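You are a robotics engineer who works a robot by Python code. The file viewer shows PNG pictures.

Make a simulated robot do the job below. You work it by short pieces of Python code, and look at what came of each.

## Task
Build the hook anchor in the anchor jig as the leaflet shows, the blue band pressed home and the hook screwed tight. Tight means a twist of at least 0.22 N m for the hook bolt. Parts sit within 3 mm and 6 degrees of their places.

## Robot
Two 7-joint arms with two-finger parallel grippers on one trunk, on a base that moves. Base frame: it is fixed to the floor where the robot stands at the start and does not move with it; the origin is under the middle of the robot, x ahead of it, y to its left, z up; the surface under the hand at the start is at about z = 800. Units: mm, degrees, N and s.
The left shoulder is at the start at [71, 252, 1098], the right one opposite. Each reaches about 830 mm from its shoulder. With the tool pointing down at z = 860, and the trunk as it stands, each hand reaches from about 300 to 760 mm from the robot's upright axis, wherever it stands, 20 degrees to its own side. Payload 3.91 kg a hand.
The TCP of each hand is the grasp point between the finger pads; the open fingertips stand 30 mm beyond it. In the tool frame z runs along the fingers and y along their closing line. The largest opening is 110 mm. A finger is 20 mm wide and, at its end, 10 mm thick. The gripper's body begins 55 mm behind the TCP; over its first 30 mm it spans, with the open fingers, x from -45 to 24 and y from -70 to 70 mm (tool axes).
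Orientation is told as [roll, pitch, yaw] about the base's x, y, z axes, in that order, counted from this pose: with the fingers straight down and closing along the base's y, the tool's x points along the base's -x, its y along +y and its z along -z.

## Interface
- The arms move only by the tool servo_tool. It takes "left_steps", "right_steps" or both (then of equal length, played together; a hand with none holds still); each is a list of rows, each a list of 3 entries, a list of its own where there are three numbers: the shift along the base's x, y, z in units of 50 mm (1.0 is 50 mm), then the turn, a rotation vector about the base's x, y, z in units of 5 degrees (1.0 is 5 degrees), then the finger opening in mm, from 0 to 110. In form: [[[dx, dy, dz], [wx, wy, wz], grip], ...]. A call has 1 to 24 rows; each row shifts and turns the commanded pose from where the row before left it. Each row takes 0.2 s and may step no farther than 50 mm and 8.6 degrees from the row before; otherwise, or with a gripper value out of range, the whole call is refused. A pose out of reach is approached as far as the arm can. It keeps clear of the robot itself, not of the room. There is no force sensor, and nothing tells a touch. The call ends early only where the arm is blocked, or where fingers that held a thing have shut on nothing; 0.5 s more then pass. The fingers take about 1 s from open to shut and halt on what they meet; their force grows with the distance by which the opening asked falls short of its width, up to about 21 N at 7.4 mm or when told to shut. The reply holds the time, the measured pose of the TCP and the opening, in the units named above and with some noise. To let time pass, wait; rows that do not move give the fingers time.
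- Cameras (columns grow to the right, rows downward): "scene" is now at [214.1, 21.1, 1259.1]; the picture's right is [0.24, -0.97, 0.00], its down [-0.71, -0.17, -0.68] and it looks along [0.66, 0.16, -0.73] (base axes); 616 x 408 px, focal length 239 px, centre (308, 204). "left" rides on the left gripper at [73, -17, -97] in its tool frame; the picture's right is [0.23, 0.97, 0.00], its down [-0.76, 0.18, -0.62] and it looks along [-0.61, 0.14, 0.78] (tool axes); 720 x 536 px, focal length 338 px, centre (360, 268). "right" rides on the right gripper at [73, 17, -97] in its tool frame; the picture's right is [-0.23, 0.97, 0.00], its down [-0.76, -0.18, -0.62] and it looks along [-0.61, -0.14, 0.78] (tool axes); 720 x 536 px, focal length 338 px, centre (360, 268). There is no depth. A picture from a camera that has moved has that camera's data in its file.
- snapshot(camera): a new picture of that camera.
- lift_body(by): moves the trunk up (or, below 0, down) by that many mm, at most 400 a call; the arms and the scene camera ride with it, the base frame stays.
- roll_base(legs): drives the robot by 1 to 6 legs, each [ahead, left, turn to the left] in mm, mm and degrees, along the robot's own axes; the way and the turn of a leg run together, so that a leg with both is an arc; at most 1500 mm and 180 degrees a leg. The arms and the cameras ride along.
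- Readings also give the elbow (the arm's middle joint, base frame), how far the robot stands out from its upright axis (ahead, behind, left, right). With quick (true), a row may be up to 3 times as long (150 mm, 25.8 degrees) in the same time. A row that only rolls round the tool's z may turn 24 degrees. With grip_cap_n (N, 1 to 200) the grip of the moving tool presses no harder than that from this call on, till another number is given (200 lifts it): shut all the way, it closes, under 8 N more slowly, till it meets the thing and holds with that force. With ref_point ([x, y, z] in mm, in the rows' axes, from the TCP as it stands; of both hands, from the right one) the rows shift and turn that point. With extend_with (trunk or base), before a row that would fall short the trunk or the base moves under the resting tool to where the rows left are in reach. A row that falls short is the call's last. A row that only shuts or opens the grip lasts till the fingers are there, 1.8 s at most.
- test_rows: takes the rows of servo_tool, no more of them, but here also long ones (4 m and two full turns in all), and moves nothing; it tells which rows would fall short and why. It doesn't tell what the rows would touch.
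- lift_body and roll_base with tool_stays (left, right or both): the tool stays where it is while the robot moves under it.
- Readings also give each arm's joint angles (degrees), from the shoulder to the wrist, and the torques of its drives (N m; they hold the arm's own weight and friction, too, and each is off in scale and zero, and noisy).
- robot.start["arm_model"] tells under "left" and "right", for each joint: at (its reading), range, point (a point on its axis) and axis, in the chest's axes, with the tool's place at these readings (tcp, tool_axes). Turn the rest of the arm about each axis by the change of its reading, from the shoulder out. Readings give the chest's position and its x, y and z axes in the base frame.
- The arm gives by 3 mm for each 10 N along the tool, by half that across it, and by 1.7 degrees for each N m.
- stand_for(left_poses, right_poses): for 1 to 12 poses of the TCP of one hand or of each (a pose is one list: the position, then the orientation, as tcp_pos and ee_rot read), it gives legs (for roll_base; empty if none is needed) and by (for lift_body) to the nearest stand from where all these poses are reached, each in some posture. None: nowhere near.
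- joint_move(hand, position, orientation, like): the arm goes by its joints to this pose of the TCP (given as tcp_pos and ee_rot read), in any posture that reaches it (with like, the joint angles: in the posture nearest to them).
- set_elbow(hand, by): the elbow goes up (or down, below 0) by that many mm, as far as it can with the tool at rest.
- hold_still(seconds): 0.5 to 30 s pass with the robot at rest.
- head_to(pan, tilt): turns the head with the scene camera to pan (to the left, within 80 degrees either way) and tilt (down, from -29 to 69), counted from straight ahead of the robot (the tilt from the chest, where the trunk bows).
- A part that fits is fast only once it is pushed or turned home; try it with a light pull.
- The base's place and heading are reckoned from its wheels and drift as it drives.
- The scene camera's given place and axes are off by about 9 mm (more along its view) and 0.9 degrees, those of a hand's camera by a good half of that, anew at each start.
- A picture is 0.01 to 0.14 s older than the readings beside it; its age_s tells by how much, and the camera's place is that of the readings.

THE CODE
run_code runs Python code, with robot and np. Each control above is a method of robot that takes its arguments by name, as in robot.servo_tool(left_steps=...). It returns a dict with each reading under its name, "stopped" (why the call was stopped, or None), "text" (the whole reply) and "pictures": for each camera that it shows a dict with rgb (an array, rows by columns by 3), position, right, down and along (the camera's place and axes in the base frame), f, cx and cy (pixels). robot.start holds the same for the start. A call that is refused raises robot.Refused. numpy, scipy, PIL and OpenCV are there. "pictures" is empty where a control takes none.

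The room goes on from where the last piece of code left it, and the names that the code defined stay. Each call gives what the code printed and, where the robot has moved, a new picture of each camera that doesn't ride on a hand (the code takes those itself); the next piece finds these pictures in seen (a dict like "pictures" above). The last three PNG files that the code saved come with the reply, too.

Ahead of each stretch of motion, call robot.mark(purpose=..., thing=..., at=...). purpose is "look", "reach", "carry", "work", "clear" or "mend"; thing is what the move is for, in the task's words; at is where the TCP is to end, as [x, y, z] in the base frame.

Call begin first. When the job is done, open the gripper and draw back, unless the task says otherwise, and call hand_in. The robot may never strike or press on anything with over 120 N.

Request:
begin()

```text
The code runs in /workdir/runs/start0.
t: 0.0
left_tcp_pos: [436.0, 281.0, 1058.2]
left_ee_rot: [0.0, 0.1, 0.2]
left_gripper_width: 110.2
left_joint angles: [-8.2, 127.3, 52.6, 115.0, 119.0, -84.8, 50.9]
left_joint torques: [12.56, 6.36, 6.94, -3.91, 0.19, -0.06, 0.13]
left_elbow: [220.0, 500.4, 1261.2]
right_tcp_pos: [428.3, -49.6, 1106.4]
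right_ee_rot: [0.0, 0.0, -0.1]
right_gripper_width: 110.1
right_joint angles: [132.2, 18.6, -69.5, 100.3, -73.1, 111.3, -92.9]
right_joint torques: [17.7, 1.13, 10.86, -1.71, -0.03, -0.22, -0.13]
right_elbow: [384.7, -331.3, 1175.0]
trunk travel left (down, up): [-362.0, 152.0]
robot x, y, heading: [2.5, 2.6, 0.0]
stands out: [488.0, 303.0, 581.0, 399.0]
chest position: [53.7, 0.3, 1106.7]
chest axes: [[0.8668, 0.0, -0.4987], [0.0, 1.0, 0.0], [0.4987, 0.0, 0.8668]]
head pan, tilt: [13.8, 46.8]
at 0 s; pictures: scene
```

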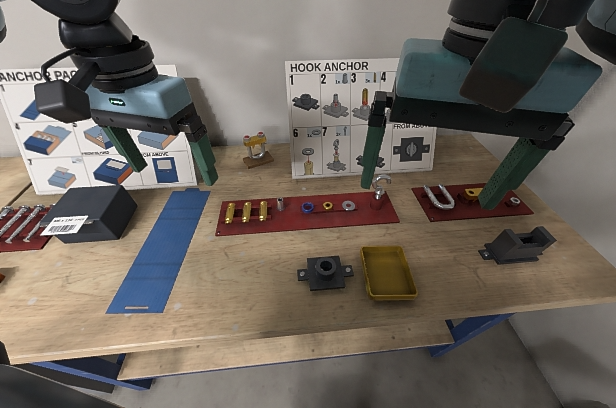

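```python
from PIL import Image
import cv2, json
print(robot.start.keys())
print(robot.start['arm_model'])
def save(p,name,scale=1,crop=None):
    a=p['rgb'] if isinstance(p,dict) else p
    im=Image.fromarray(np.asarray(a).astype(np.uint8))
    if crop: im=im.crop(crop)
    if scale!=1: im=im.resize((int(im.width*scale),int(im.height*scale)),Image.LANCZOS)
    im.save(name)
P={}
for c in ['scene','left','right']:
    r=robot.snapshot(camera=c)
    P[c]=r['pictures'][c]
    print({k:v for k,v in P[c].items() if k!='rgb'})
save(P['scene'],'s.png',2.5)
save(P['left'],'l.png',1.5)
save(P['right'],'r.png',1.5)
```

```text
dict_keys(['stopped', 'text', 't', 'left_tcp_pos', 'left_ee_rot', 'left_gripper_width', 'left_joint angles', 'left_joint torques', 'left_elbow', 'right_tcp_pos', 'right_ee_rot', 'right_gripper_width', 'right_joint angles', 'right_joint torques', 'right_elbow', 'trunk travel left (down, up)', 'robot x, y, heading', 'stands out', 'chest position', 'chest axes', 'head pan, tilt', 'pictures', 'arm_model'])
{'left': {'at': [-8.17, 127.27, 52.56, 114.96, 119.03, -84.81, 50.87], 'range': [[-66.0, 170.0], [-23.0, 147.0], [-147.0, 147.0], [2.0, 144.0], [-164.0, 164.0], [-115.0, 115.0], [-172.0, 172.0]], 'point': [[20.0, 182.0, 0.0], [20.0, 252.0, 0.0], [28.6, 331.5, 59.8], [69.4, 502.4, 215.6], [138.5, 442.1, 261.9], [261.9, 280.9, 311.2], [289.4, 280.9, 263.5]], 'axis': [[0.0, -1.0, 0.0], [0.9898, 0.0, -0.1421], [-0.0861, -0.7958, -0.5994], [0.7172, 0.3681, -0.5917], [-0.5906, 0.7717, -0.2358], [-0.6714, -0.6321, -0.3869], [-0.4992, -0.0001, 0.8665]], 'slides': [False, False, False, False, False, False, False], 'tcp': [356.8, 280.9, 146.6], 'tool_axes': [[-0.8665, -0.0013, -0.4992], [-0.0012, 1.0, -0.0005], [0.4992, 0.0001, -0.8665]]}, 'right': {'at': [132.2, 18.61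, -69.52, 100.33, -73.08, 111.29, -92.9], 'range': [[-66.0, 170.0], [-23.0, 147.0], [-147.0, 147.0], [2.0, 144.0], [-164.0, 164.0], [-115.0, 115.0], [-172.0, 172.0]], 'point': [[20.0, -182.0, 0.0], [20.0, -252.0, 0.0], [90.1, -283.9, 63.6], [253.2, -331.5, 225.7], [260.2, -244.7, 280.2], [231.1, -50.3, 350.9], [258.5, -50.3, 303.2]], 'axis': [[0.0, -1.0, 0.0], [0.6717, 0.0, -0.7408], [0.7021, -0.3191, 0.6366], [-0.712, -0.3316, 0.619], [-0.1393, 0.9307, 0.3384], [-0.8656, 0.0515, -0.498], [0.4987, -0.0004, -0.8668]], 'slides': [False, False, False, False, False, False, False], 'tcp': [325.8, -50.4, 186.2], 'tool_axes': [[-0.8668, 0.0009, -0.4987], [0.001, 1.0, 0.0001], [0.4987, -0.0004, -0.8668]]}}
{'position': array([ 214.1,   21.1, 1259.1]), 'right': array([ 0.2382, -0.9712,  0.    ]), 'down': array([-0.7085, -0.1738, -0.684 ]), 'along': array([ 0.6643,  0.163 , -0.7295]), 'f': 239.3, 'cx': 308.0, 'cy': 204.0, 'age_s': 0.08}
{'position': array([ 363.2,  265.6, 1154. ]), 'right': array([-0.2288,  0.9735,  0.001 ]), 'down': array([0.7619, 0.1785, 0.6226]), 'along': array([ 0.6059,  0.1432, -0.7826]), 'f': 338.1, 'cx': 360.0, 'cy': 268.0, 'age_s': 0.079}
{'position': array([ 355.5,  -34.5, 1203.3]), 'right': array([2.287e-01, 9.735e-01, 4.000e-04]), 'down': array([ 0.7613, -0.179 ,  0.6232]), 'along': array([ 0.6068, -0.1423, -0.782 ]), 'f': 338.1, 'cx': 360.0, 'cy': 268.0, 'age_s': 0.071}
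at 0 s; pictures: s.png, l.png, r.png
```

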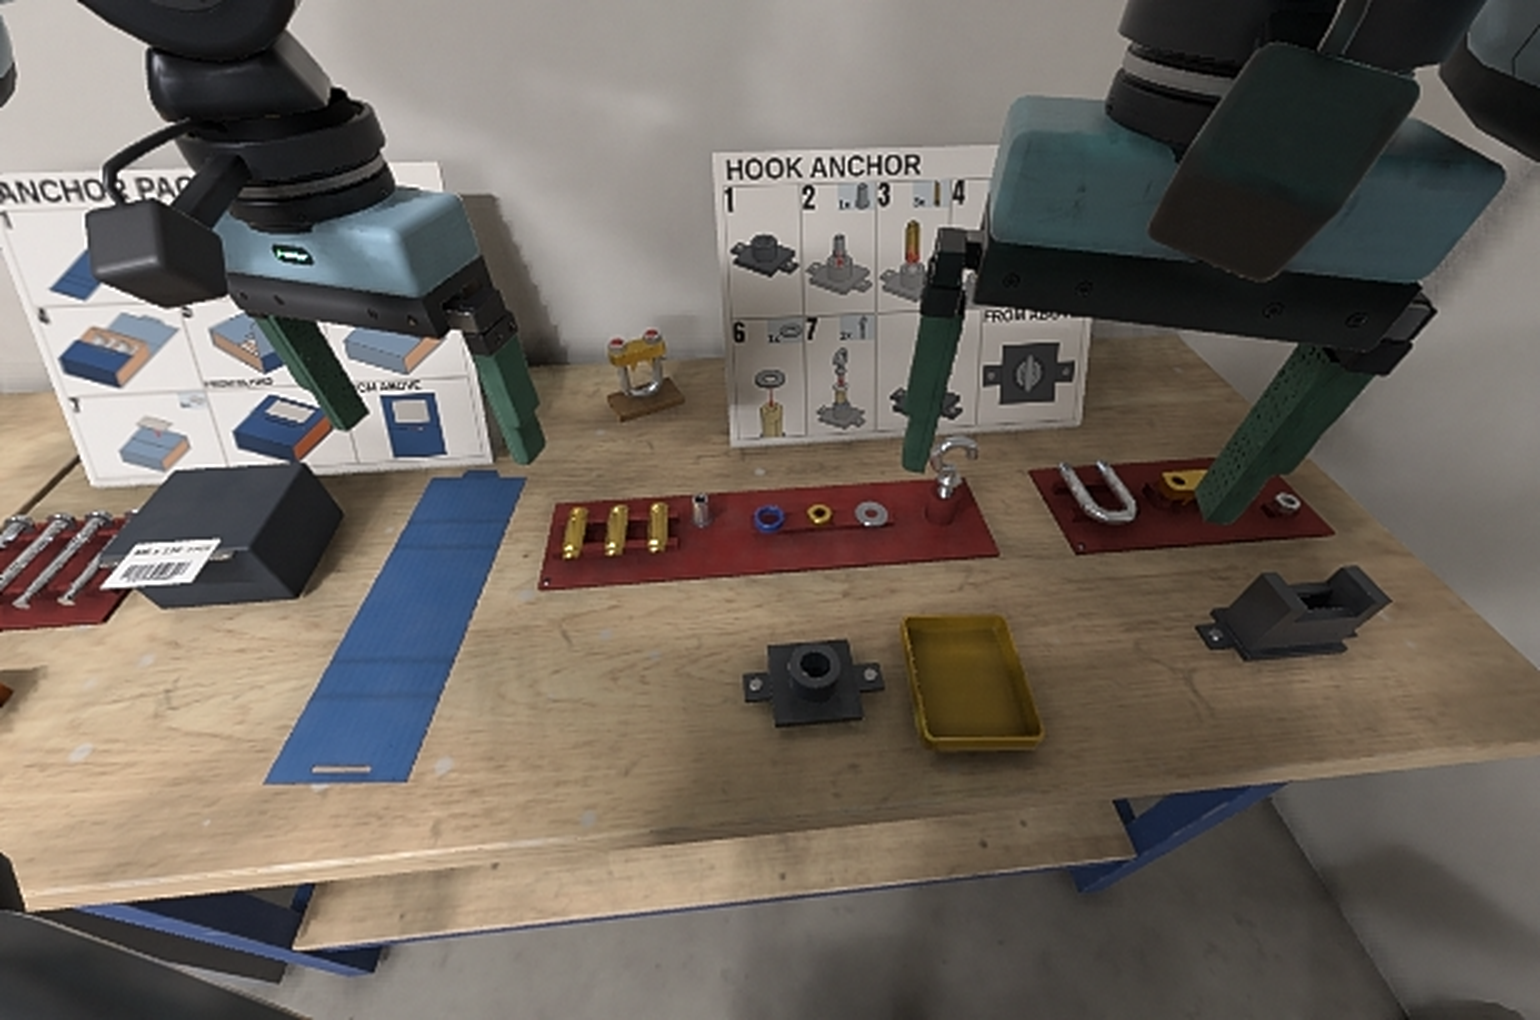

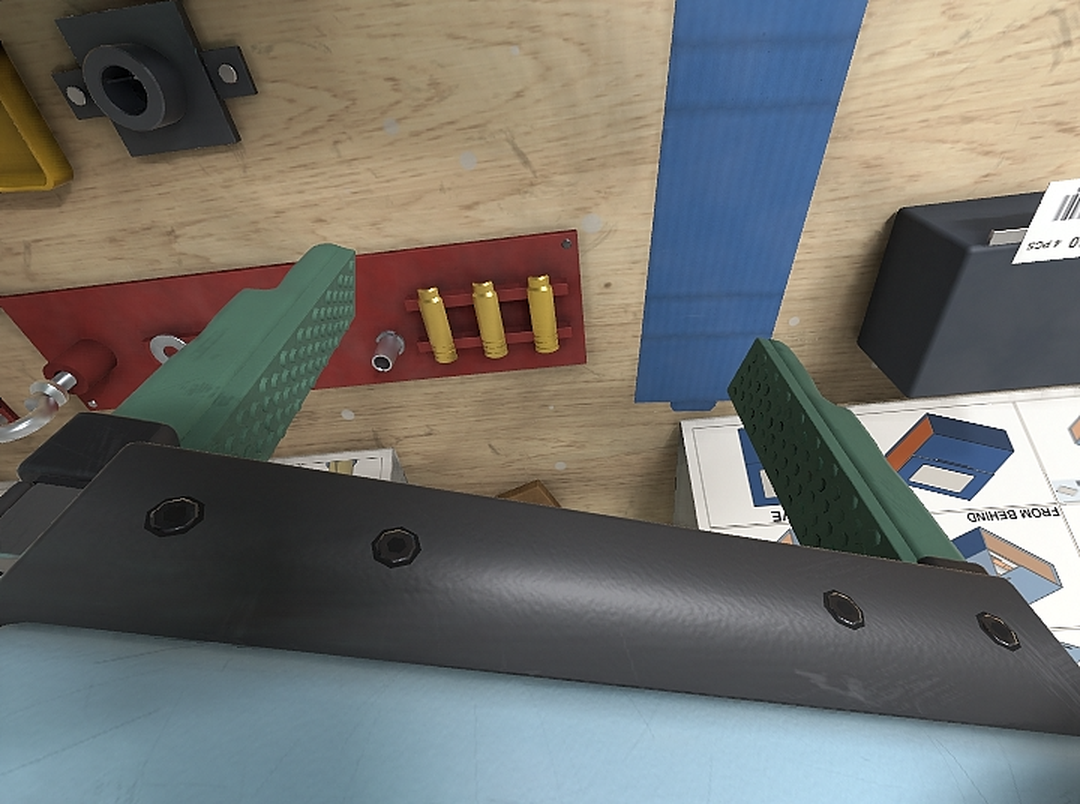

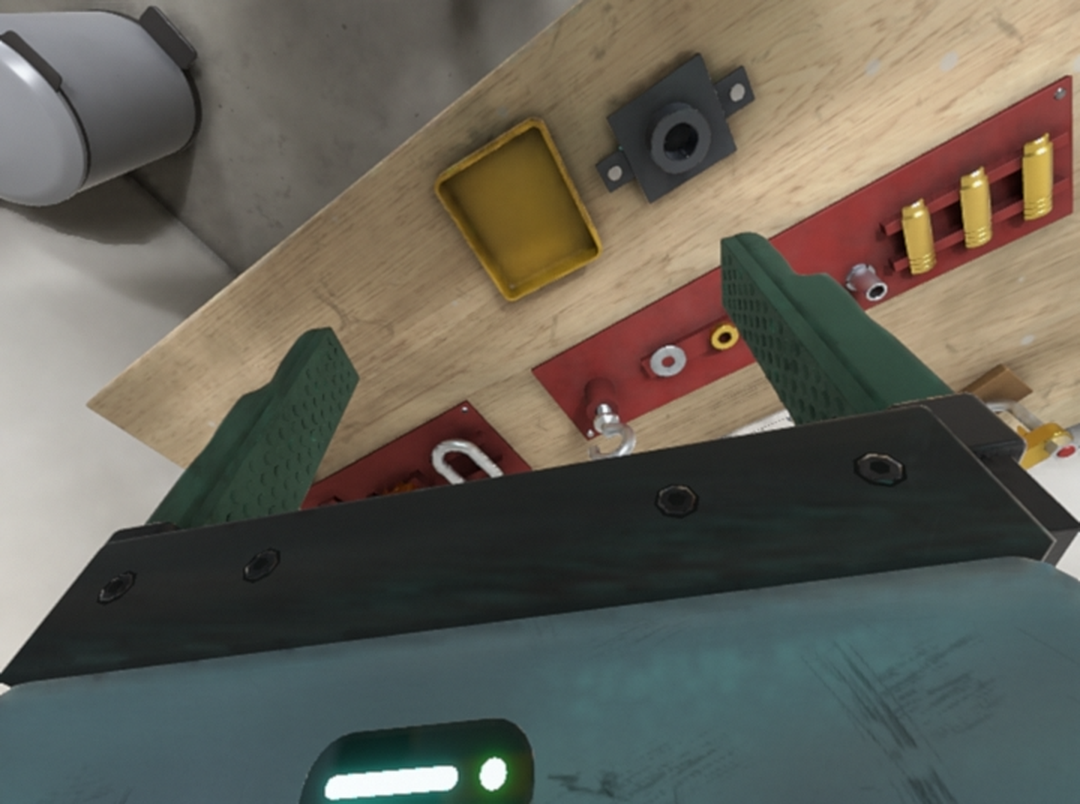

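```python
def ray(p,u,v):
    d=p['along']+p['right']*(u-p['cx'])/p['f']+p['down']*(v-p['cy'])/p['f']
    return np.array(p['position'],float),d/np.linalg.norm(d)
def onz(p,u,v,z):
    o,d=ray(p,u,v); return o+d*(z-o[2])/d[2]
def proj(p,X):
    q=np.asarray(X,float)-p['position']
    zc=q@p['along']
    return np.stack([p['cx']+p['f']*(q@p['right'])/zc,p['cy']+p['f']*(q@p['down'])/zc],-1)
def tri(obs):
    A=np.zeros((3,3));b=np.zeros(3)
    for p,u,v in obs:
        o,d=ray(p,u,v);M=np.eye(3)-np.outer(d,d);A+=M;b+=M@o
    X=np.linalg.solve(A,b)
    return X,[np.round(proj(p,X)-[u,v],1) for p,u,v in obs]
np.set_printoptions(precision=2,suppress=True)
S,L,R=P['scene'],P['left'],P['right']
print('jig top',tri([(S,815/2.5,662/2.5),(L,124/1.5,88/1.5),(R,681/1.5,141/1.5)]))
print('screwL',tri([(S,755/2.5,685/2.5),(L,228/1.5,73/1.5),(R,738/1.5,92/1.5)]))
print('screwR',tri([(S,871/2.5,674/2.5),(L,76/1.5,96/1.5),(R,614/1.5,174/1.5)]))
print('cone top',tri([(S,700/2.5,497/2.5),(L,383/1.5,362/1.5),(R,876/1.5,291/1.5)]))
print('mat screw',tri([(S,546/2.5,583/2.5),(L,567/1.5,243/1.5),(R,1060/1.5,94/1.5)]))
print('leaflet', onz(S,731/2.5,446/2.5,800),onz(S,1082/2.5,426/2.5,800))
save(S,'s.png',7,(280,50,450,190))
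save(L,'l.png',6,(230,160,400,270))
save(R,'r.png',4,(370,20,720,320))
```

```text
jig top (array([456.02,  43.63, 817.44]), [array([-0.4,  1.6]), array([-1.8, -0.3]), array([1.1, 2.9])])
screwL (array([439.88,  89.76, 789.98]), [array([-0.1,  0.8]), array([-0.8, -1.1]), array([0.8, 2.3])])
screwR (array([473.68,  -3.26, 790.19]), [array([-0.3,  0.5]), array([-0.9, -1.5]), array([0.3, 2.1])])
cone top (array([610.19, 194.56, 818.5 ]), [array([-0.9,  1.5]), array([-1.3, -1.4]), array([0.7, 4.5])])
mat screw (array([496.83, 316.98, 783.06]), [array([-0.7,  1.1]), array([-1. , -1.1]), array([0.7, 3.8])])
leaflet [720.93 192.41 800.  ] [ 857.68 -210.17  800.  ]
at 0 s; pictures: s.png, l.png, r.png
```

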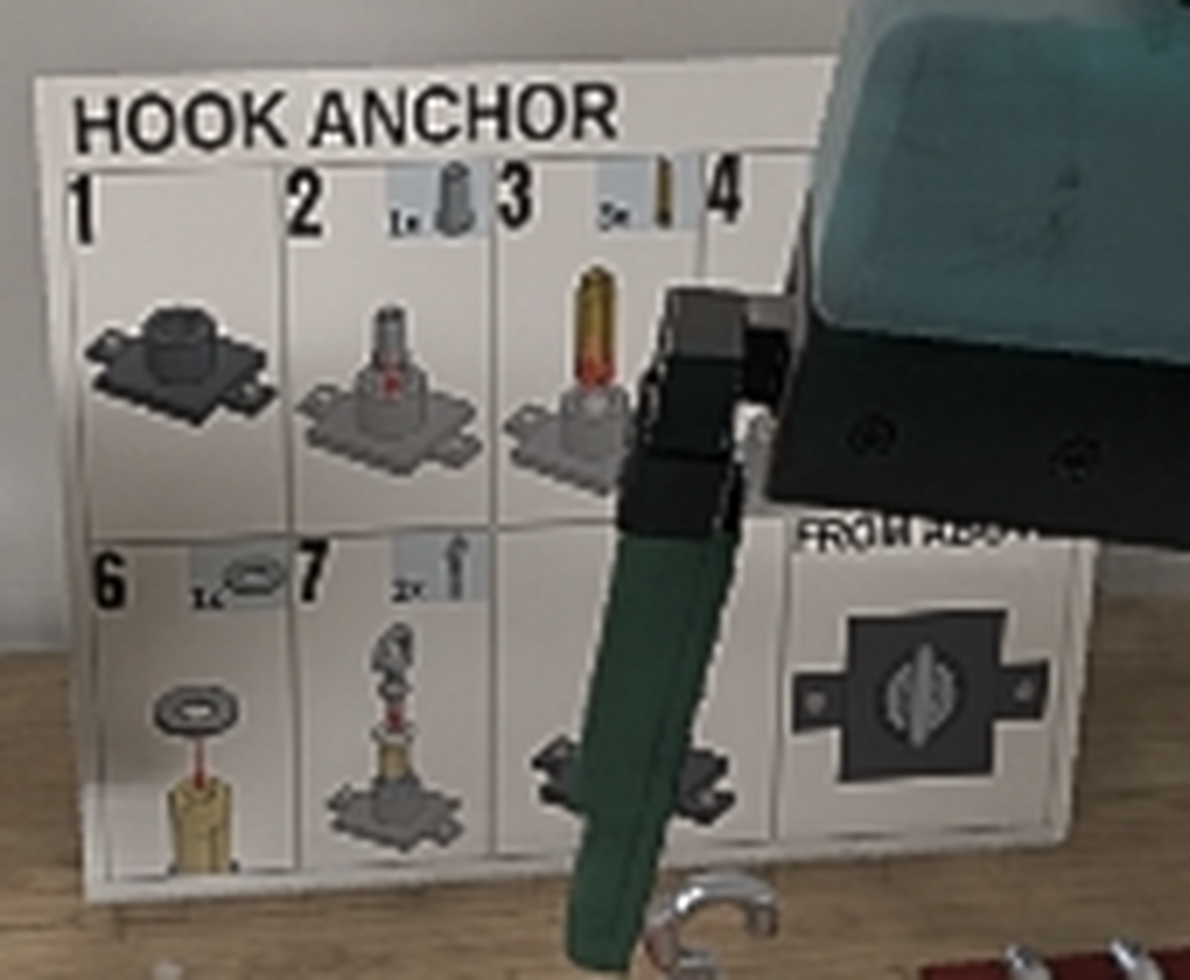

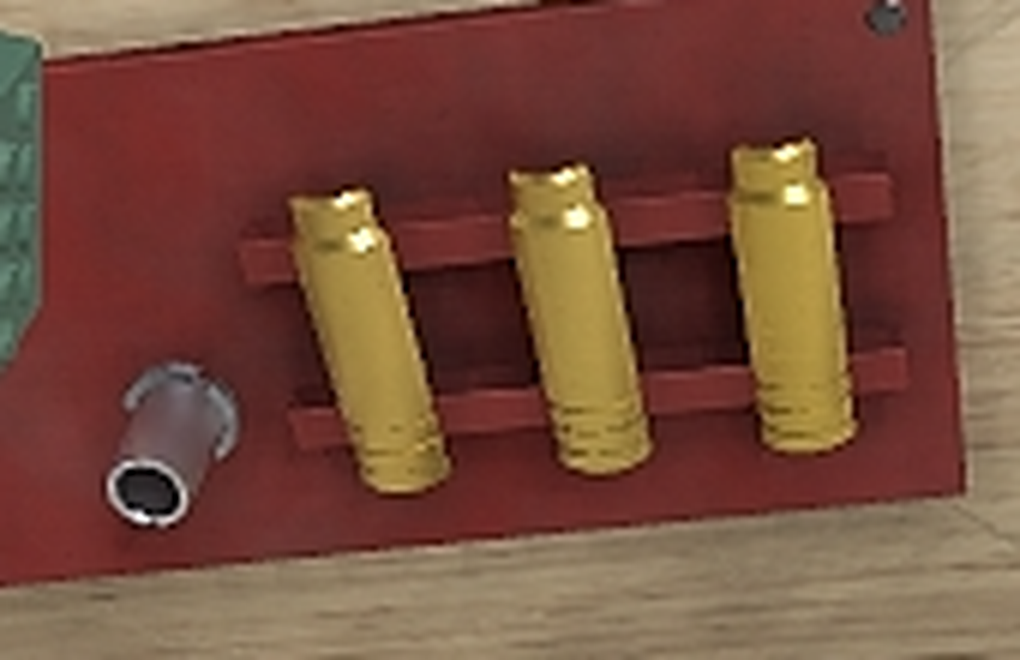

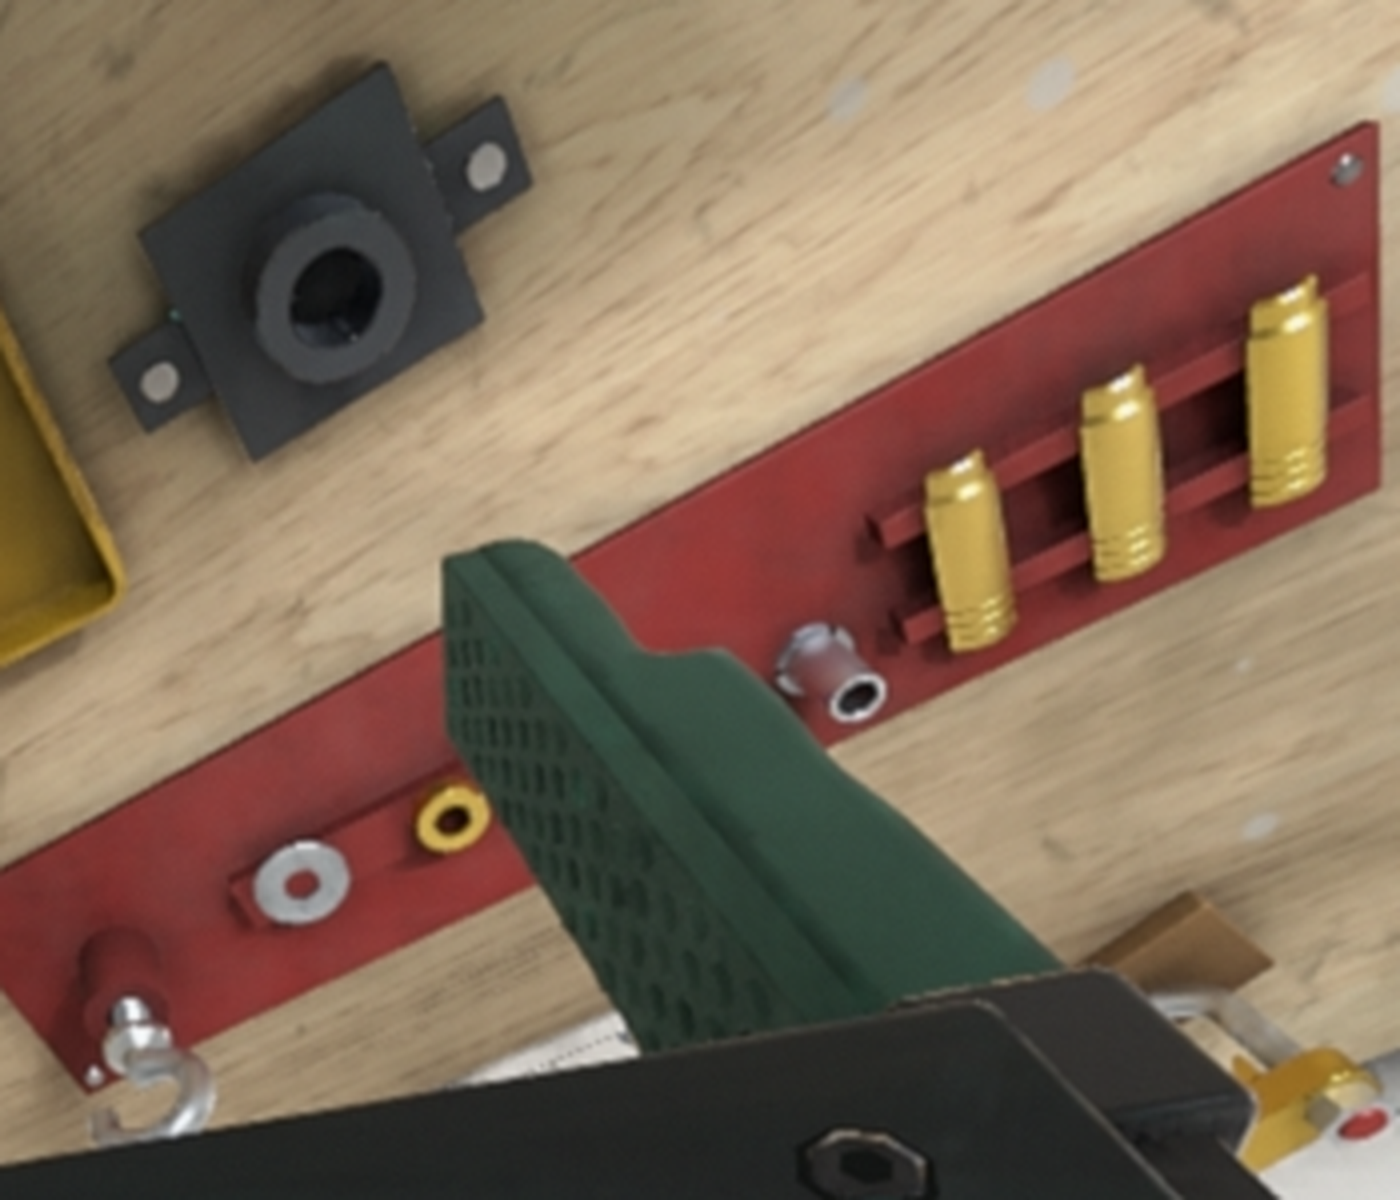

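```python
from scipy.spatial.transform import Rotation as Rot
R0=np.diag([-1.,1,-1])
def rpy2R(r): return Rot.from_euler('xyz',r,degrees=True).as_matrix()@R0
def R2rpy(Rm): return Rot.from_matrix(Rm@R0).as_euler('xyz',degrees=True)
def Rz(a): return Rot.from_euler('z',a,degrees=True).as_matrix()
def Ry(a): return Rot.from_euler('y',a,degrees=True).as_matrix()
def Rx(a): return Rot.from_euler('x',a,degrees=True).as_matrix()
st=robot.start
cmd={h:dict(p=np.array(st[h+'_tcp_pos'],float),R=rpy2R(st[h+'_ee_rot']),g=110.) for h in ['left','right']}
CAM={'left':dict(p=np.array([73,-17,-97.]),r=np.array([.2288,.9735,0]),d=np.array([-.7619,.1785,-.6226]),a=np.array([-.6059,.1432,.7826])),
     'right':dict(p=np.array([73,17,-97.]),r=np.array([-.2288,.9735,0]),d=np.array([-.7619,-.1785,-.6226]),a=np.array([-.6059,-.1432,.7826]))}
def vcam(h,p,Rm):
    c=CAM[h]; return dict(position=np.array(p)+Rm@c['p'],right=Rm@c['r'],down=Rm@c['d'],along=Rm@c['a'],f=338.1,cx=360.,cy=268.)
BL=onz(S,731/2.5,446/2.5,781);BR=onz(S,1082/2.5,426/2.5,781)
e=(BR-BL)/np.linalg.norm(BR-BL)
o,d=ray(S,280+1101/7,50+540/7); Q=o+d*((BR-o)@e)/(d@e)
up=(Q-BR)/np.linalg.norm(Q-BR); n=np.cross(e,up)
o,d=ray(S,712/2.5,153/2.5); TL=o+d*((BL-o)@n)/(d@n)
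print(BL,BR,Q,up,TL,np.linalg.norm(BR-BL),np.linalg.norm(TL-BL))
TR=TL+BR-BL
for p,r in [([580,-60,1060],[0,-55,25]),([560,-70,1060],[-10,-55,30]),([560,-70,1080],[-15,-55,32]),([560,-70,1080],[15,-55,10]),([560,-70,1080],[-20,-50,40])]:
    c=vcam('right',p,rpy2R(r)); print(p,r,c['position'],proj(c,np.array([BL,BR,TR,TL])).round().tolist())
```

```text
[741.91 199.5  781.  ] [ 884.32 -219.74  781.  ] [ 946.8  -198.51  893.08] [0.48 0.16 0.86] [ 893.85  251.65 1053.81] 442.7652134905709 316.59507515378573
[580, -60, 1060] [0, -55, 25] [ 462.85  -95.87 1055.84] [[503.0, -55.0], [82.0, 37.0], [209.0, 279.0], [492.0, 225.0]]
[560, -70, 1060] [-10, -55, 30] [ 441.27  -99.77 1053.3 ] [[547.0, -42.0], [139.0, 22.0], [232.0, 257.0], [508.0, 232.0]]
[560, -70, 1080] [-15, -55, 32] [ 440.45  -95.73 1071.42] [[577.0, -68.0], [159.0, -10.0], [242.0, 234.0], [520.0, 221.0]]
[560, -70, 1080] [15, -55, 10] [ 441.14  -99.78 1076.47] [[460.0, -85.0], [89.0, 76.0], [233.0, 283.0], [493.0, 190.0]]
[560, -70, 1080] [-20, -50, 40] [ 442.38 -104.53 1078.93] [[563.0, -7.0], [164.0, -9.0], [222.0, 239.0], [497.0, 250.0]]
at 0 s; pictures: none, as the robot has not moved
```

```python
last={'r':robot.start}
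def plan(h,wps,vmax=40.,wmax=7.5):
    """wps: list of dict(p,R,g,n,v)"""
    p=cmd[h]['p'].copy();Rm=cmd[h]['R'].copy();g=cmd[h]['g'];rows=[];poses=[]
    for w in wps:
        p2=np.array(w.get('p',p),float);R2=w.get('R',Rm);g2=w.get('g',g)
        rv=Rot.from_matrix(R2@Rm.T).as_rotvec(degrees=True)
        n=max(1,int(np.ceil(np.linalg.norm(p2-p)/w.get('v',vmax))),int(np.ceil(np.linalg.norm(rv)/w.get('w',wmax))),w.get('n',1))
        for i in range(n):
            rows.append([((p2-p)/n/50).tolist(),(rv/n/5).tolist(),float(g2)])
            poses.append((p+(p2-p)*(i+1)/n,Rot.from_rotvec(rv*(i+1)/n,degrees=True).as_matrix()@Rm,g2))
        p,Rm,g=p2,R2,g2
    return rows,poses
def show(r,hs=('left','right')):
    for h in hs:
        print(h,'pos',np.array(r[h+'_tcp_pos']),'rot',np.array(r[h+'_ee_rot']),'g',r[h+'_gripper_width'],'| cmd',cmd[h]['p'],R2rpy(cmd[h]['R']))
    if r['stopped']: print('STOPPED',r['stopped'])
def go(left=None,right=None,verbose=True,**kw):
    pl={}
    if left: pl['left']=plan('left',left)
    if right: pl['right']=plan('right',right)
    N=max(len(v[0]) for v in pl.values())
    for h,(rows,poses) in pl.items():
        while len(rows)<N:
            rows.append([[0,0,0],[0,0,0],rows[-1][2]]);poses.append(poses[-1])
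    for i in range(0,N,24):
        r=robot.servo_tool(**{h+'_steps':v[0][i:i+24] for h,v in pl.items()},**kw)
        for h,v in pl.items():
            q=v[1][min(i+24,N)-1];cmd[h]=dict(p=q[0],R=q[1],g=q[2])
        last['r']=r
        if r['stopped']:
            print(r['text'])
            for h in pl:
                cmd[h]['p']=np.array(r[h+'_tcp_pos'],float);cmd[h]['R']=rpy2R(r[h+'_ee_rot'])
            break
    if verbose: show(r,pl.keys())
    return r
def test(h,wps):
    rows,_=plan(h,[{k:v for k,v in w.items() if k in 'pRg'} for w in wps],vmax=4000,wmax=170)
    r=robot.test_rows(**{h+'_steps':rows}); print(r['text'])
for p,r in [([660,-90,1060],[-15,-42,35]),([680,-80,1060],[-15,-40,35]),([680,-80,1040],[-15,-45,35]),([680,-80,1040],[-15,-45,30]),([690,-60,1030],[-15,-47,28])]:
    c=vcam('right',p,rpy2R(r)); print(p,r,c['position'],proj(c,np.array([BL,BR,TR,TL])).round().tolist())
test('right',[dict(p=[680,-80,1040],R=rpy2R([-15,-45,32]))])
```

```text
[660, -90, 1060] [-15, -42, 35] [ 542.8  -121.37 1077.51] [[651.0, -3.0], [187.0, 9.0], [234.0, 290.0], [569.0, 301.0]]
[680, -80, 1060] [-15, -40, 35] [ 563.36 -110.98 1081.48] [[663.0, -9.0], [179.0, -0.0], [224.0, 295.0], [577.0, 310.0]]
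[680, -80, 1040] [-15, -45, 35] [ 562.18 -111.81 1051.52] [[677.0, -33.0], [156.0, -10.0], [224.0, 295.0], [576.0, 301.0]]
[680, -80, 1040] [-15, -45, 30] [ 559.85 -101.42 1051.52] [[720.0, -62.0], [181.0, 5.0], [250.0, 295.0], [611.0, 301.0]]
[690, -60, 1030] [-15, -47, 28] [ 568.88  -77.37 1037.51] [[742.0, -105.0], [155.0, -3.0], [243.0, 296.0], [618.0, 300.0]]
every row is in reach
at 0 s; pictures: scene
```

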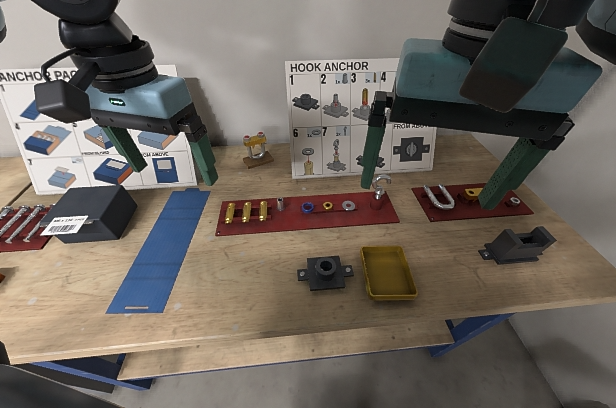

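```python
LOG=[]
def snap(c,tag=''):
    r=robot.snapshot(camera=c);p=dict(r['pictures'][c]);p['cam']=c;p['tag']=tag
    for h in ['left','right']:
        p[h+'_p']=np.array(r[h+'_tcp_pos'],float);p[h+'_R']=rpy2R(r[h+'_ee_rot']);p[h+'_g']=r[h+'_gripper_width']
    LOG.append(p);return p
def snapN(c,n=6,tag=''):
    ps=[snap(c,tag) for i in range(n)]
    del LOG[-n:]
    q=dict(ps[0]);q['rgb']=np.mean([p['rgb'].astype(np.float32) for p in ps],0)
    for k in ['position','right','down','along','left_p','right_p','left_R','right_R','left_g','right_g']:
        q[k]=np.mean([p[k] for p in ps],0)
    LOG.append(q);return q
S0=snapN('scene');L0=snapN('left');R0p=snapN('right')
robot.mark(purpose='look',thing='hook anchor leaflet',at=[680,-80,1050])
r=go(right=[dict(p=[680,-80,1050],R=rpy2R([-15,-46,32]))])
R1=snapN('right')
save(R1['rgb'][::-1,::-1],'r.png',1.5)
save(R1['rgb'][::-1,::-1],'r2.png',3,(30,230,570,536))
```

```text
Traceback (most recent call last):
  File "code5", line 15, in <module>
    S0=snapN('scene');L0=snapN('left');R0p=snapN('right')
  File "code5", line 9, in snapN
    ps=[snap(c,tag) for i in range(n)]
        ~~~~^^^^^^^
  File "code5", line 6, in snap
    p[h+'_p']=np.array(r[h+'_tcp_pos'],float);p[h+'_R']=rpy2R(r[h+'_ee_rot']);p[h+'_g']=r[h+'_gripper_width']
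                       ~^^^^^^^^^^^^^^
KeyError: 'left_tcp_pos'
at 0 s; pictures: none, as the robot has not moved
```

```python
r=robot.snapshot(camera='left');print(r.keys(),r['text'])
def snap(c,tag=''):
    r=robot.snapshot(camera=c);p=dict(r['pictures'][c]);p['cam']=c;p['tag']=tag
    r=last['r']
    for h in ['left','right']:
        p[h+'_p']=np.array(r[h+'_tcp_pos'],float);p[h+'_R']=rpy2R(r[h+'_ee_rot']);p[h+'_g']=r[h+'_gripper_width']
    LOG.append(p);return p
S0=snapN('scene');L0=snapN('left');R0p=snapN('right')
robot.mark(purpose='look',thing='hook anchor leaflet',at=[680,-80,1050])
r=go(right=[dict(p=[680,-80,1050],R=rpy2R([-15,-46,32]))])
print(r['text'],r['pictures'].keys())
R1=snapN('right')
save(R1['rgb'][::-1,::-1],'r.png',1.5)
save(R1['rgb'][::-1,::-1],'r2.png',3,(30,230,570,536))
```

```text
dict_keys(['stopped', 'text', 'taken', 'pictures']) taken
right pos [ 680.8  -80.2 1050.9] rot [-14.8 -45.9  31.6] g 110.1 | cmd [ 680.  -80. 1050.] [-15. -46.  32.]
t: 2.4
left_tcp_pos: [436.0, 281.0, 1058.2]
left_ee_rot: [0.0, 0.1, 0.2]
left_gripper_width: 110.2
left_joint angles: [-8.1, 127.3, 52.6, 115.0, 119.1, -84.9, 50.9]
left_joint torques: [12.47, 6.26, 6.95, -3.99, 0.19, -0.05, 0.14]
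left_elbow: [220.0, 500.4, 1261.2]
right_tcp_pos: [680.8, -80.2, 1050.9]
right_ee_rot: [-14.8, -45.9, 31.6]
right_gripper_width: 110.1
right_joint angles: [130.1, 25.6, -90.7, 88.5, -120.4, 65.7, -134.7]
right_joint torques: [21.09, 0.56, 11.69, -1.44, -0.65, -0.66, -0.05]
right_elbow: [380.3, -368.1, 1149.9]
right joints allow a turn about the tool's z of: [340.0, -40.0]
trunk travel left (down, up): [-362.0, 152.0]
robot x, y, heading: [2.5, 2.6, 0.0]
stands out: [732.0, 303.0, 581.0, 434.0]
chest position: [53.8, 0.3, 1106.4]
chest axes: [[0.8666, 0.0, -0.4991], [0.0, 1.0, 0.0], [0.4991, 0.0, 0.8666]]
head pan, tilt: [13.8, 46.8] dict_keys([])
at 2 s; pictures: scene, r.png, r2.png
```

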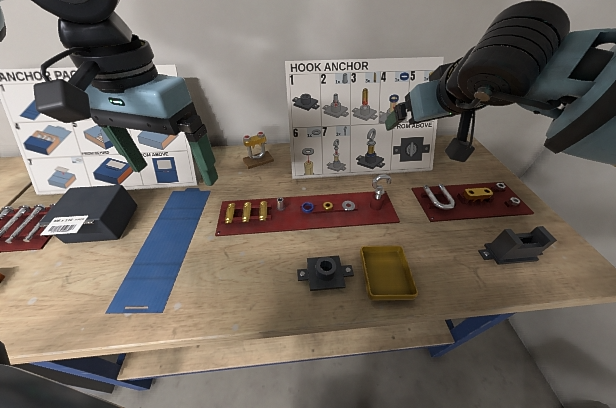

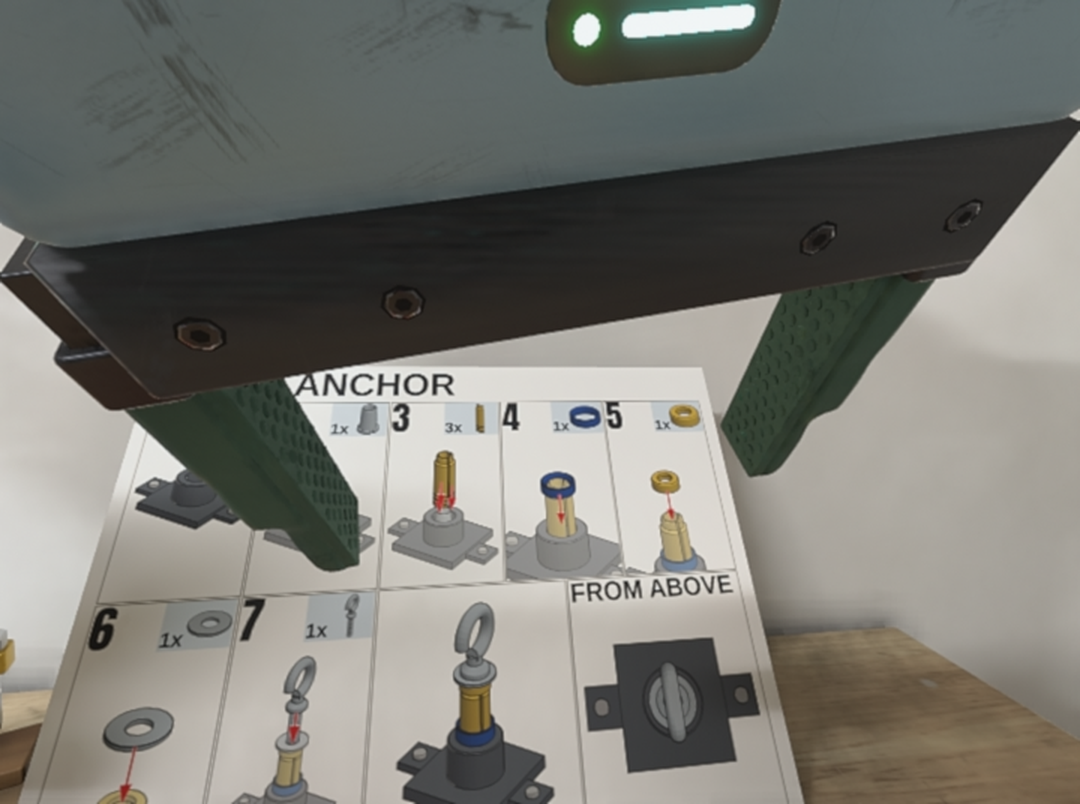

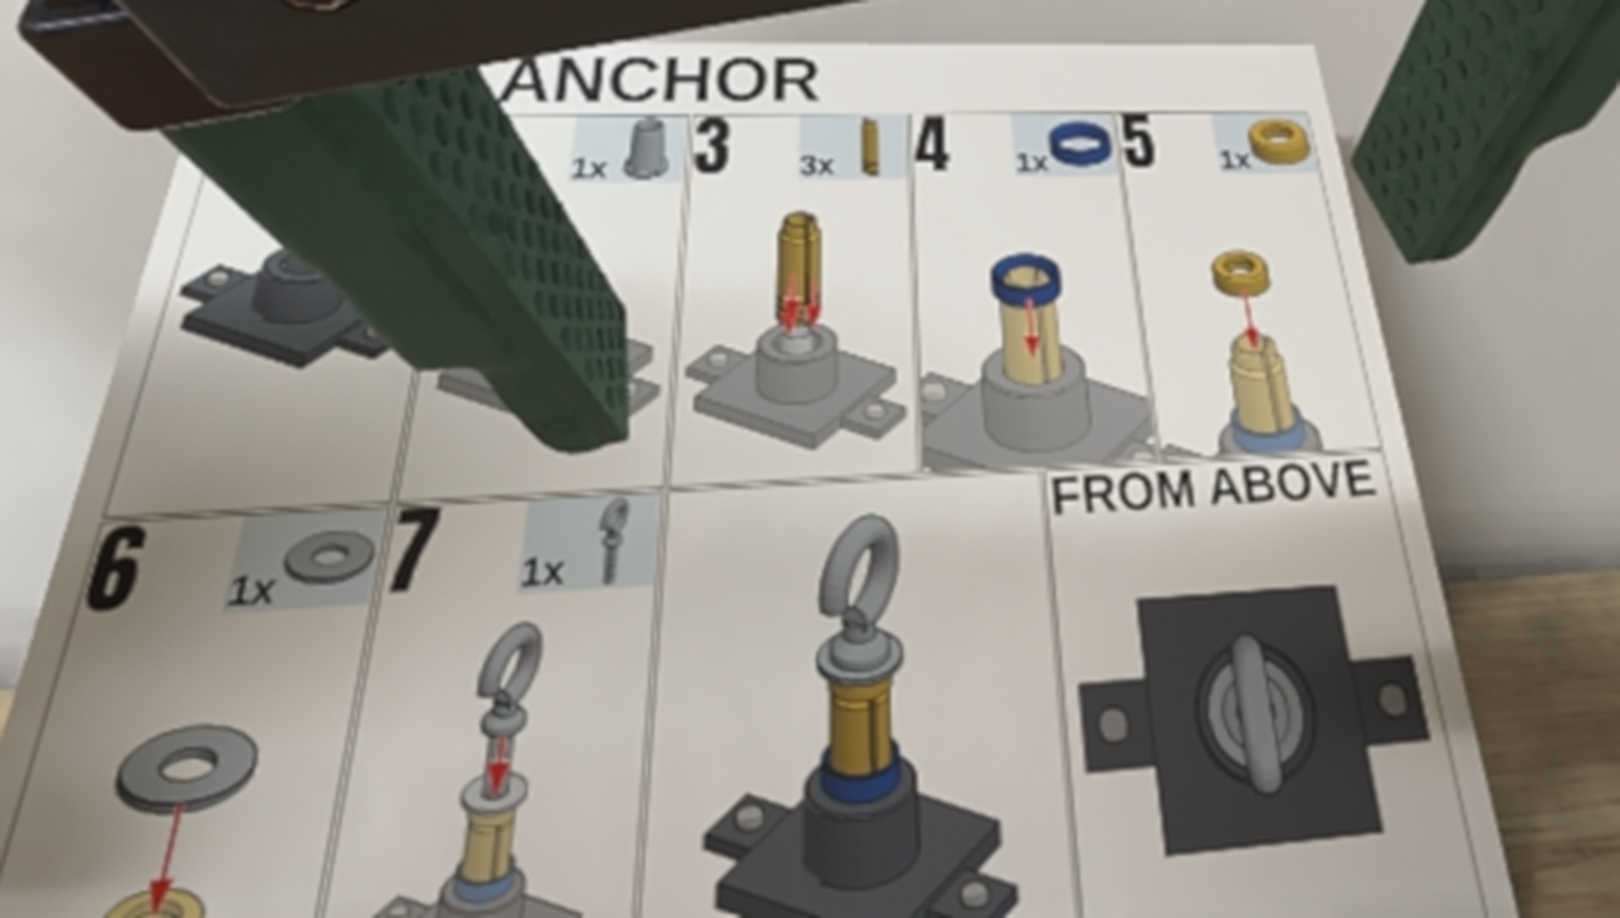

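```python
a=R1['rgb'][::-1,::-1]
save(a,'r.png',6,(210,260,500,400))
save(a,'r2.png',6,(170,385,400,536))
S1=snapN('scene')
save(S1,'s.png',7,(205,165,425,305))
```

```text
at 2 s; pictures: r.png, r2.png, s.png
```

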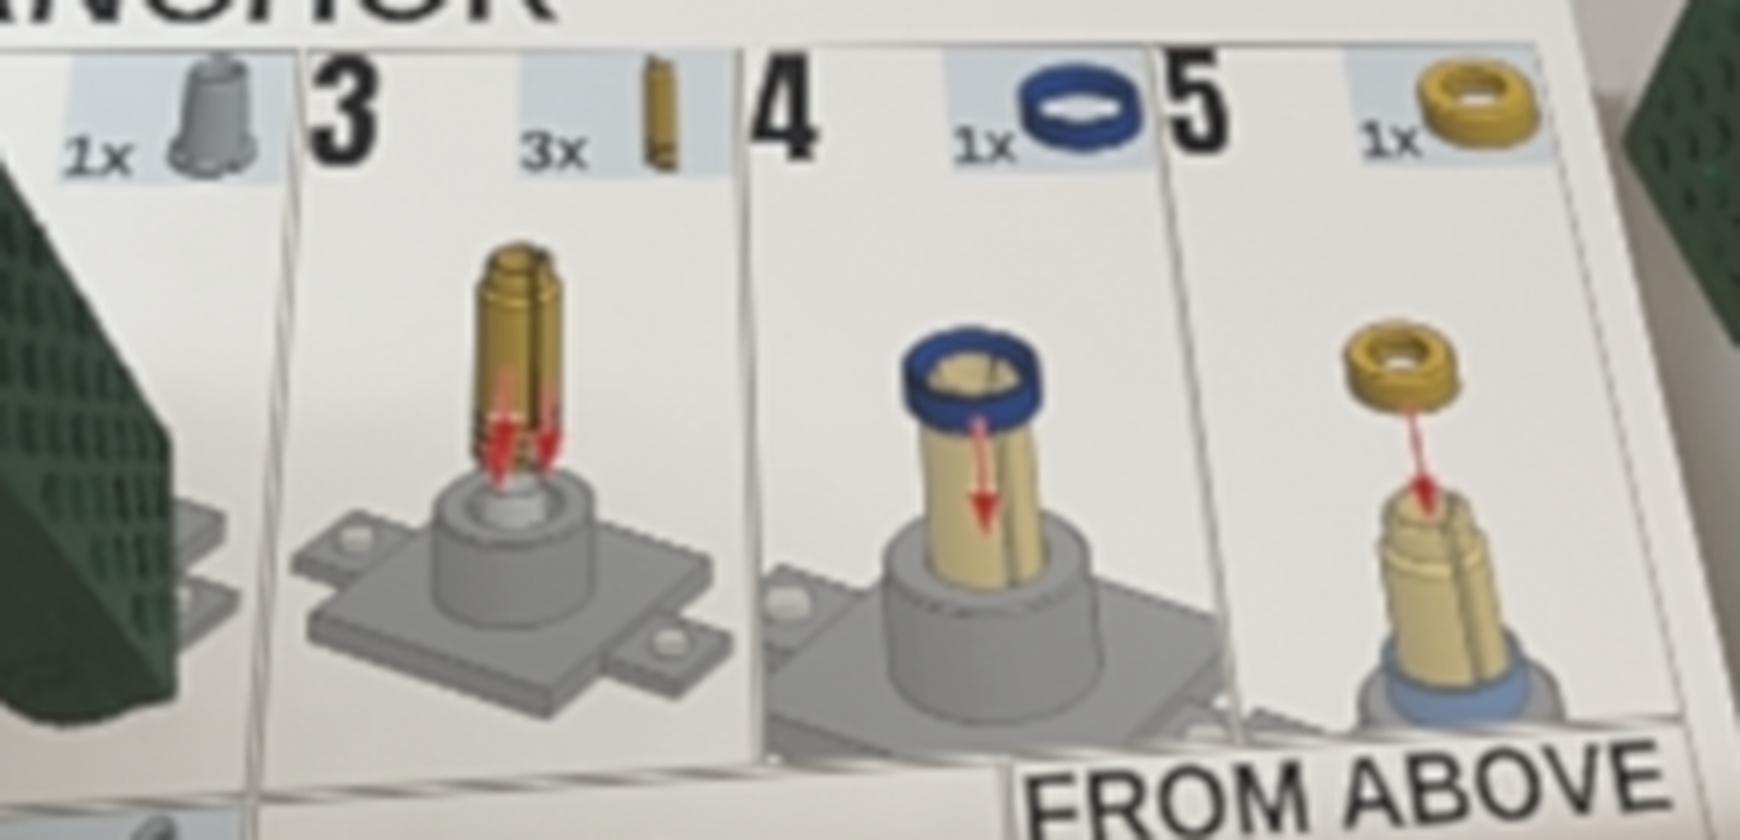

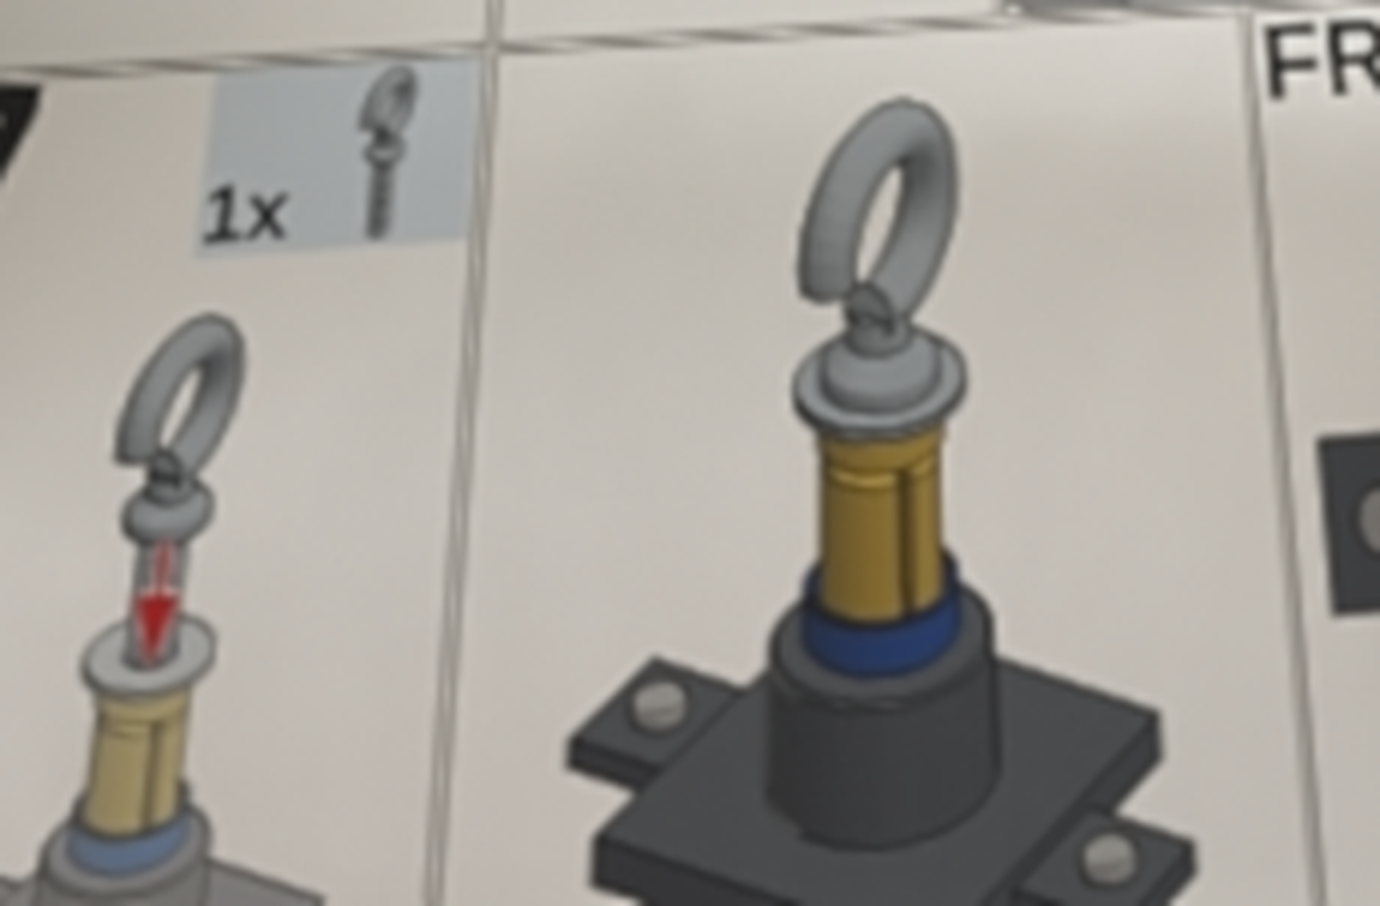

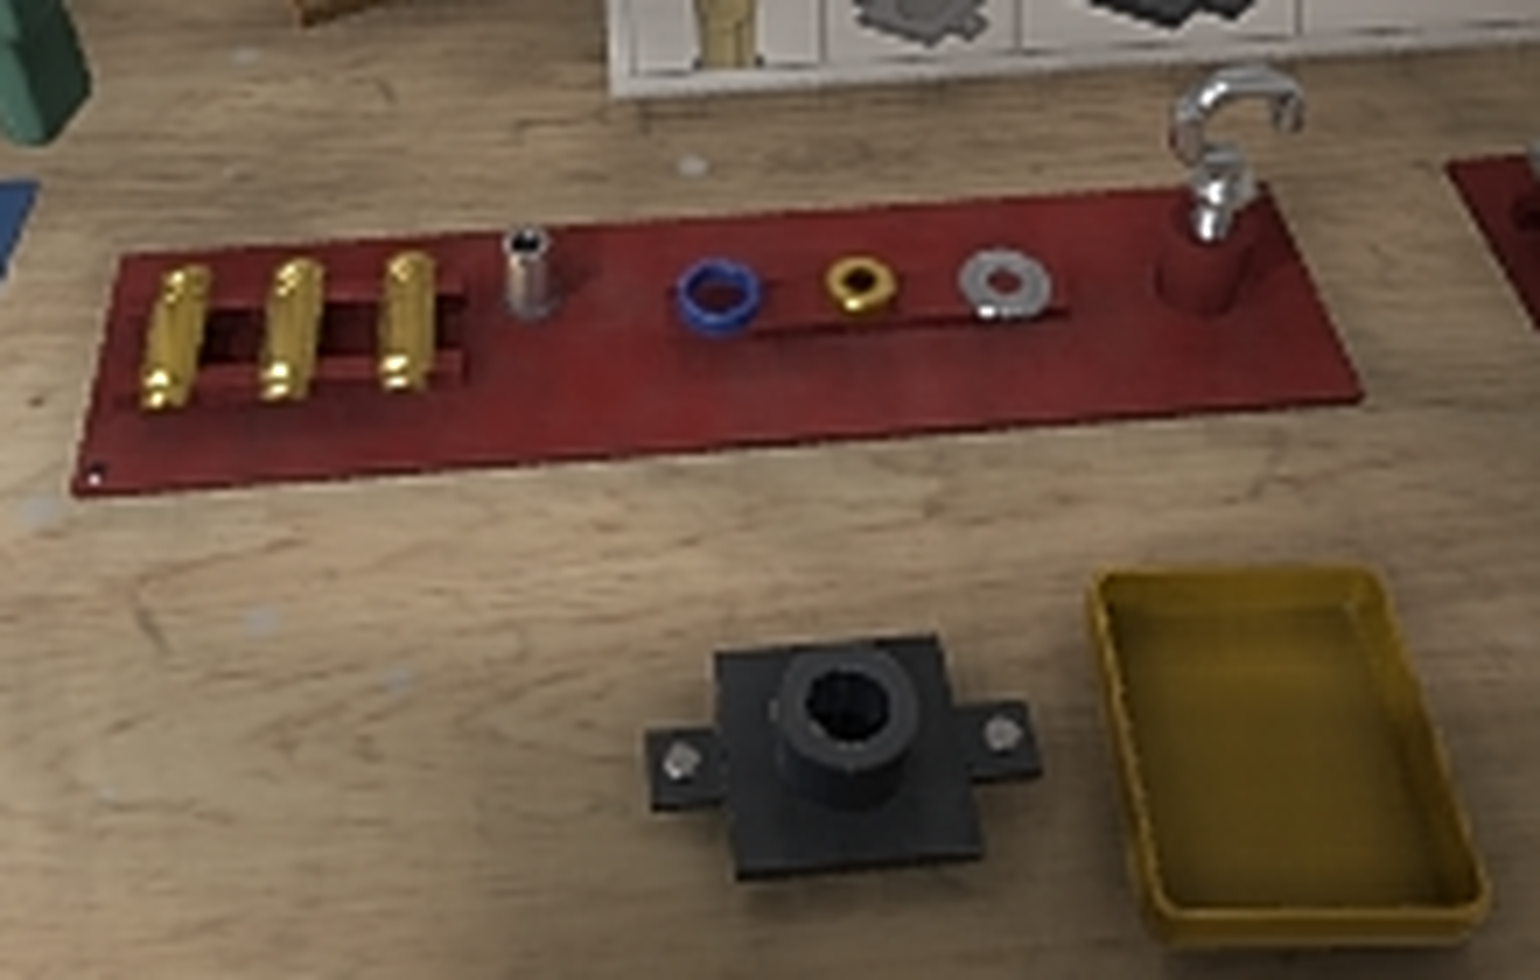

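```python
robot.mark(purpose='reach',thing='cone nut',at=[610,194,838])
r=go(left=[dict(p=[575,210,945],R=rpy2R([0,0,20]),g=70)])
L1=snapN('left')
r=go(left=[dict(p=[608,195,880],R=rpy2R([0,0,20]),g=40)])
L2=snapN('left')
save(L1,'l1.png',2,(0,0,720,380));save(L2,'l2.png',2,(0,0,720,380))
print(r['text'])
```

```text
left pos [575.7 211.1 942.6] rot [ 0.1  0.1 19.9] g 70.2 | cmd [575. 210. 945.] [ 0.  0. 20.]
left pos [595.8 204.1 906. ] rot [ 0.   0.1 20. ] g 39.8 | cmd [608. 195. 880.] [ 0.  0. 20.]
t: 4.8
left_tcp_pos: [595.8, 204.1, 906.0]
left_ee_rot: [0.0, 0.1, 20.0]
left_gripper_width: 39.8
left_joint angles: [-62.2, 146.7, 92.7, 80.7, 88.1, -91.3, 67.4]
left_joint torques: [20.55, -0.19, 7.8, -0.1, 0.27, 0.03, 0.16]
left_elbow: [368.0, 410.5, 1089.7]
left hand out of reach, approached as far as the arm can: row 2 (row 2: joint 2 at its end (1 is at the shoulder); short by 31.0 mm and 0.0 degrees)
right_tcp_pos: [680.4, -79.9, 1050.6]
right_ee_rot: [-14.7, -45.9, 31.6]
right_gripper_width: 110.1
right_joint angles: [130.4, 25.6, -91.6, 88.6, -120.1, 65.1, -134.3]
right_joint torques: [21.39, 0.66, 12.33, -1.5, -0.53, -0.58, -0.07]
right_elbow: [378.7, -369.7, 1157.7]
left joints allow a turn about the tool's z of: [240.0, -100.0]
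trunk travel left (down, up): [-362.0, 152.0]
robot x, y, heading: [2.5, 2.6, 0.0]
stands out: [732.0, 303.0, 479.0, 434.0]
chest position: [53.8, 0.2, 1109.3]
chest axes: [[0.8673, 0.0, -0.4977], [0.0, 1.0, 0.0], [0.4977, 0.0, 0.8673]]
head pan, tilt: [13.8, 46.8]
at 5 s; pictures: scene, l1.png, l2.png
```

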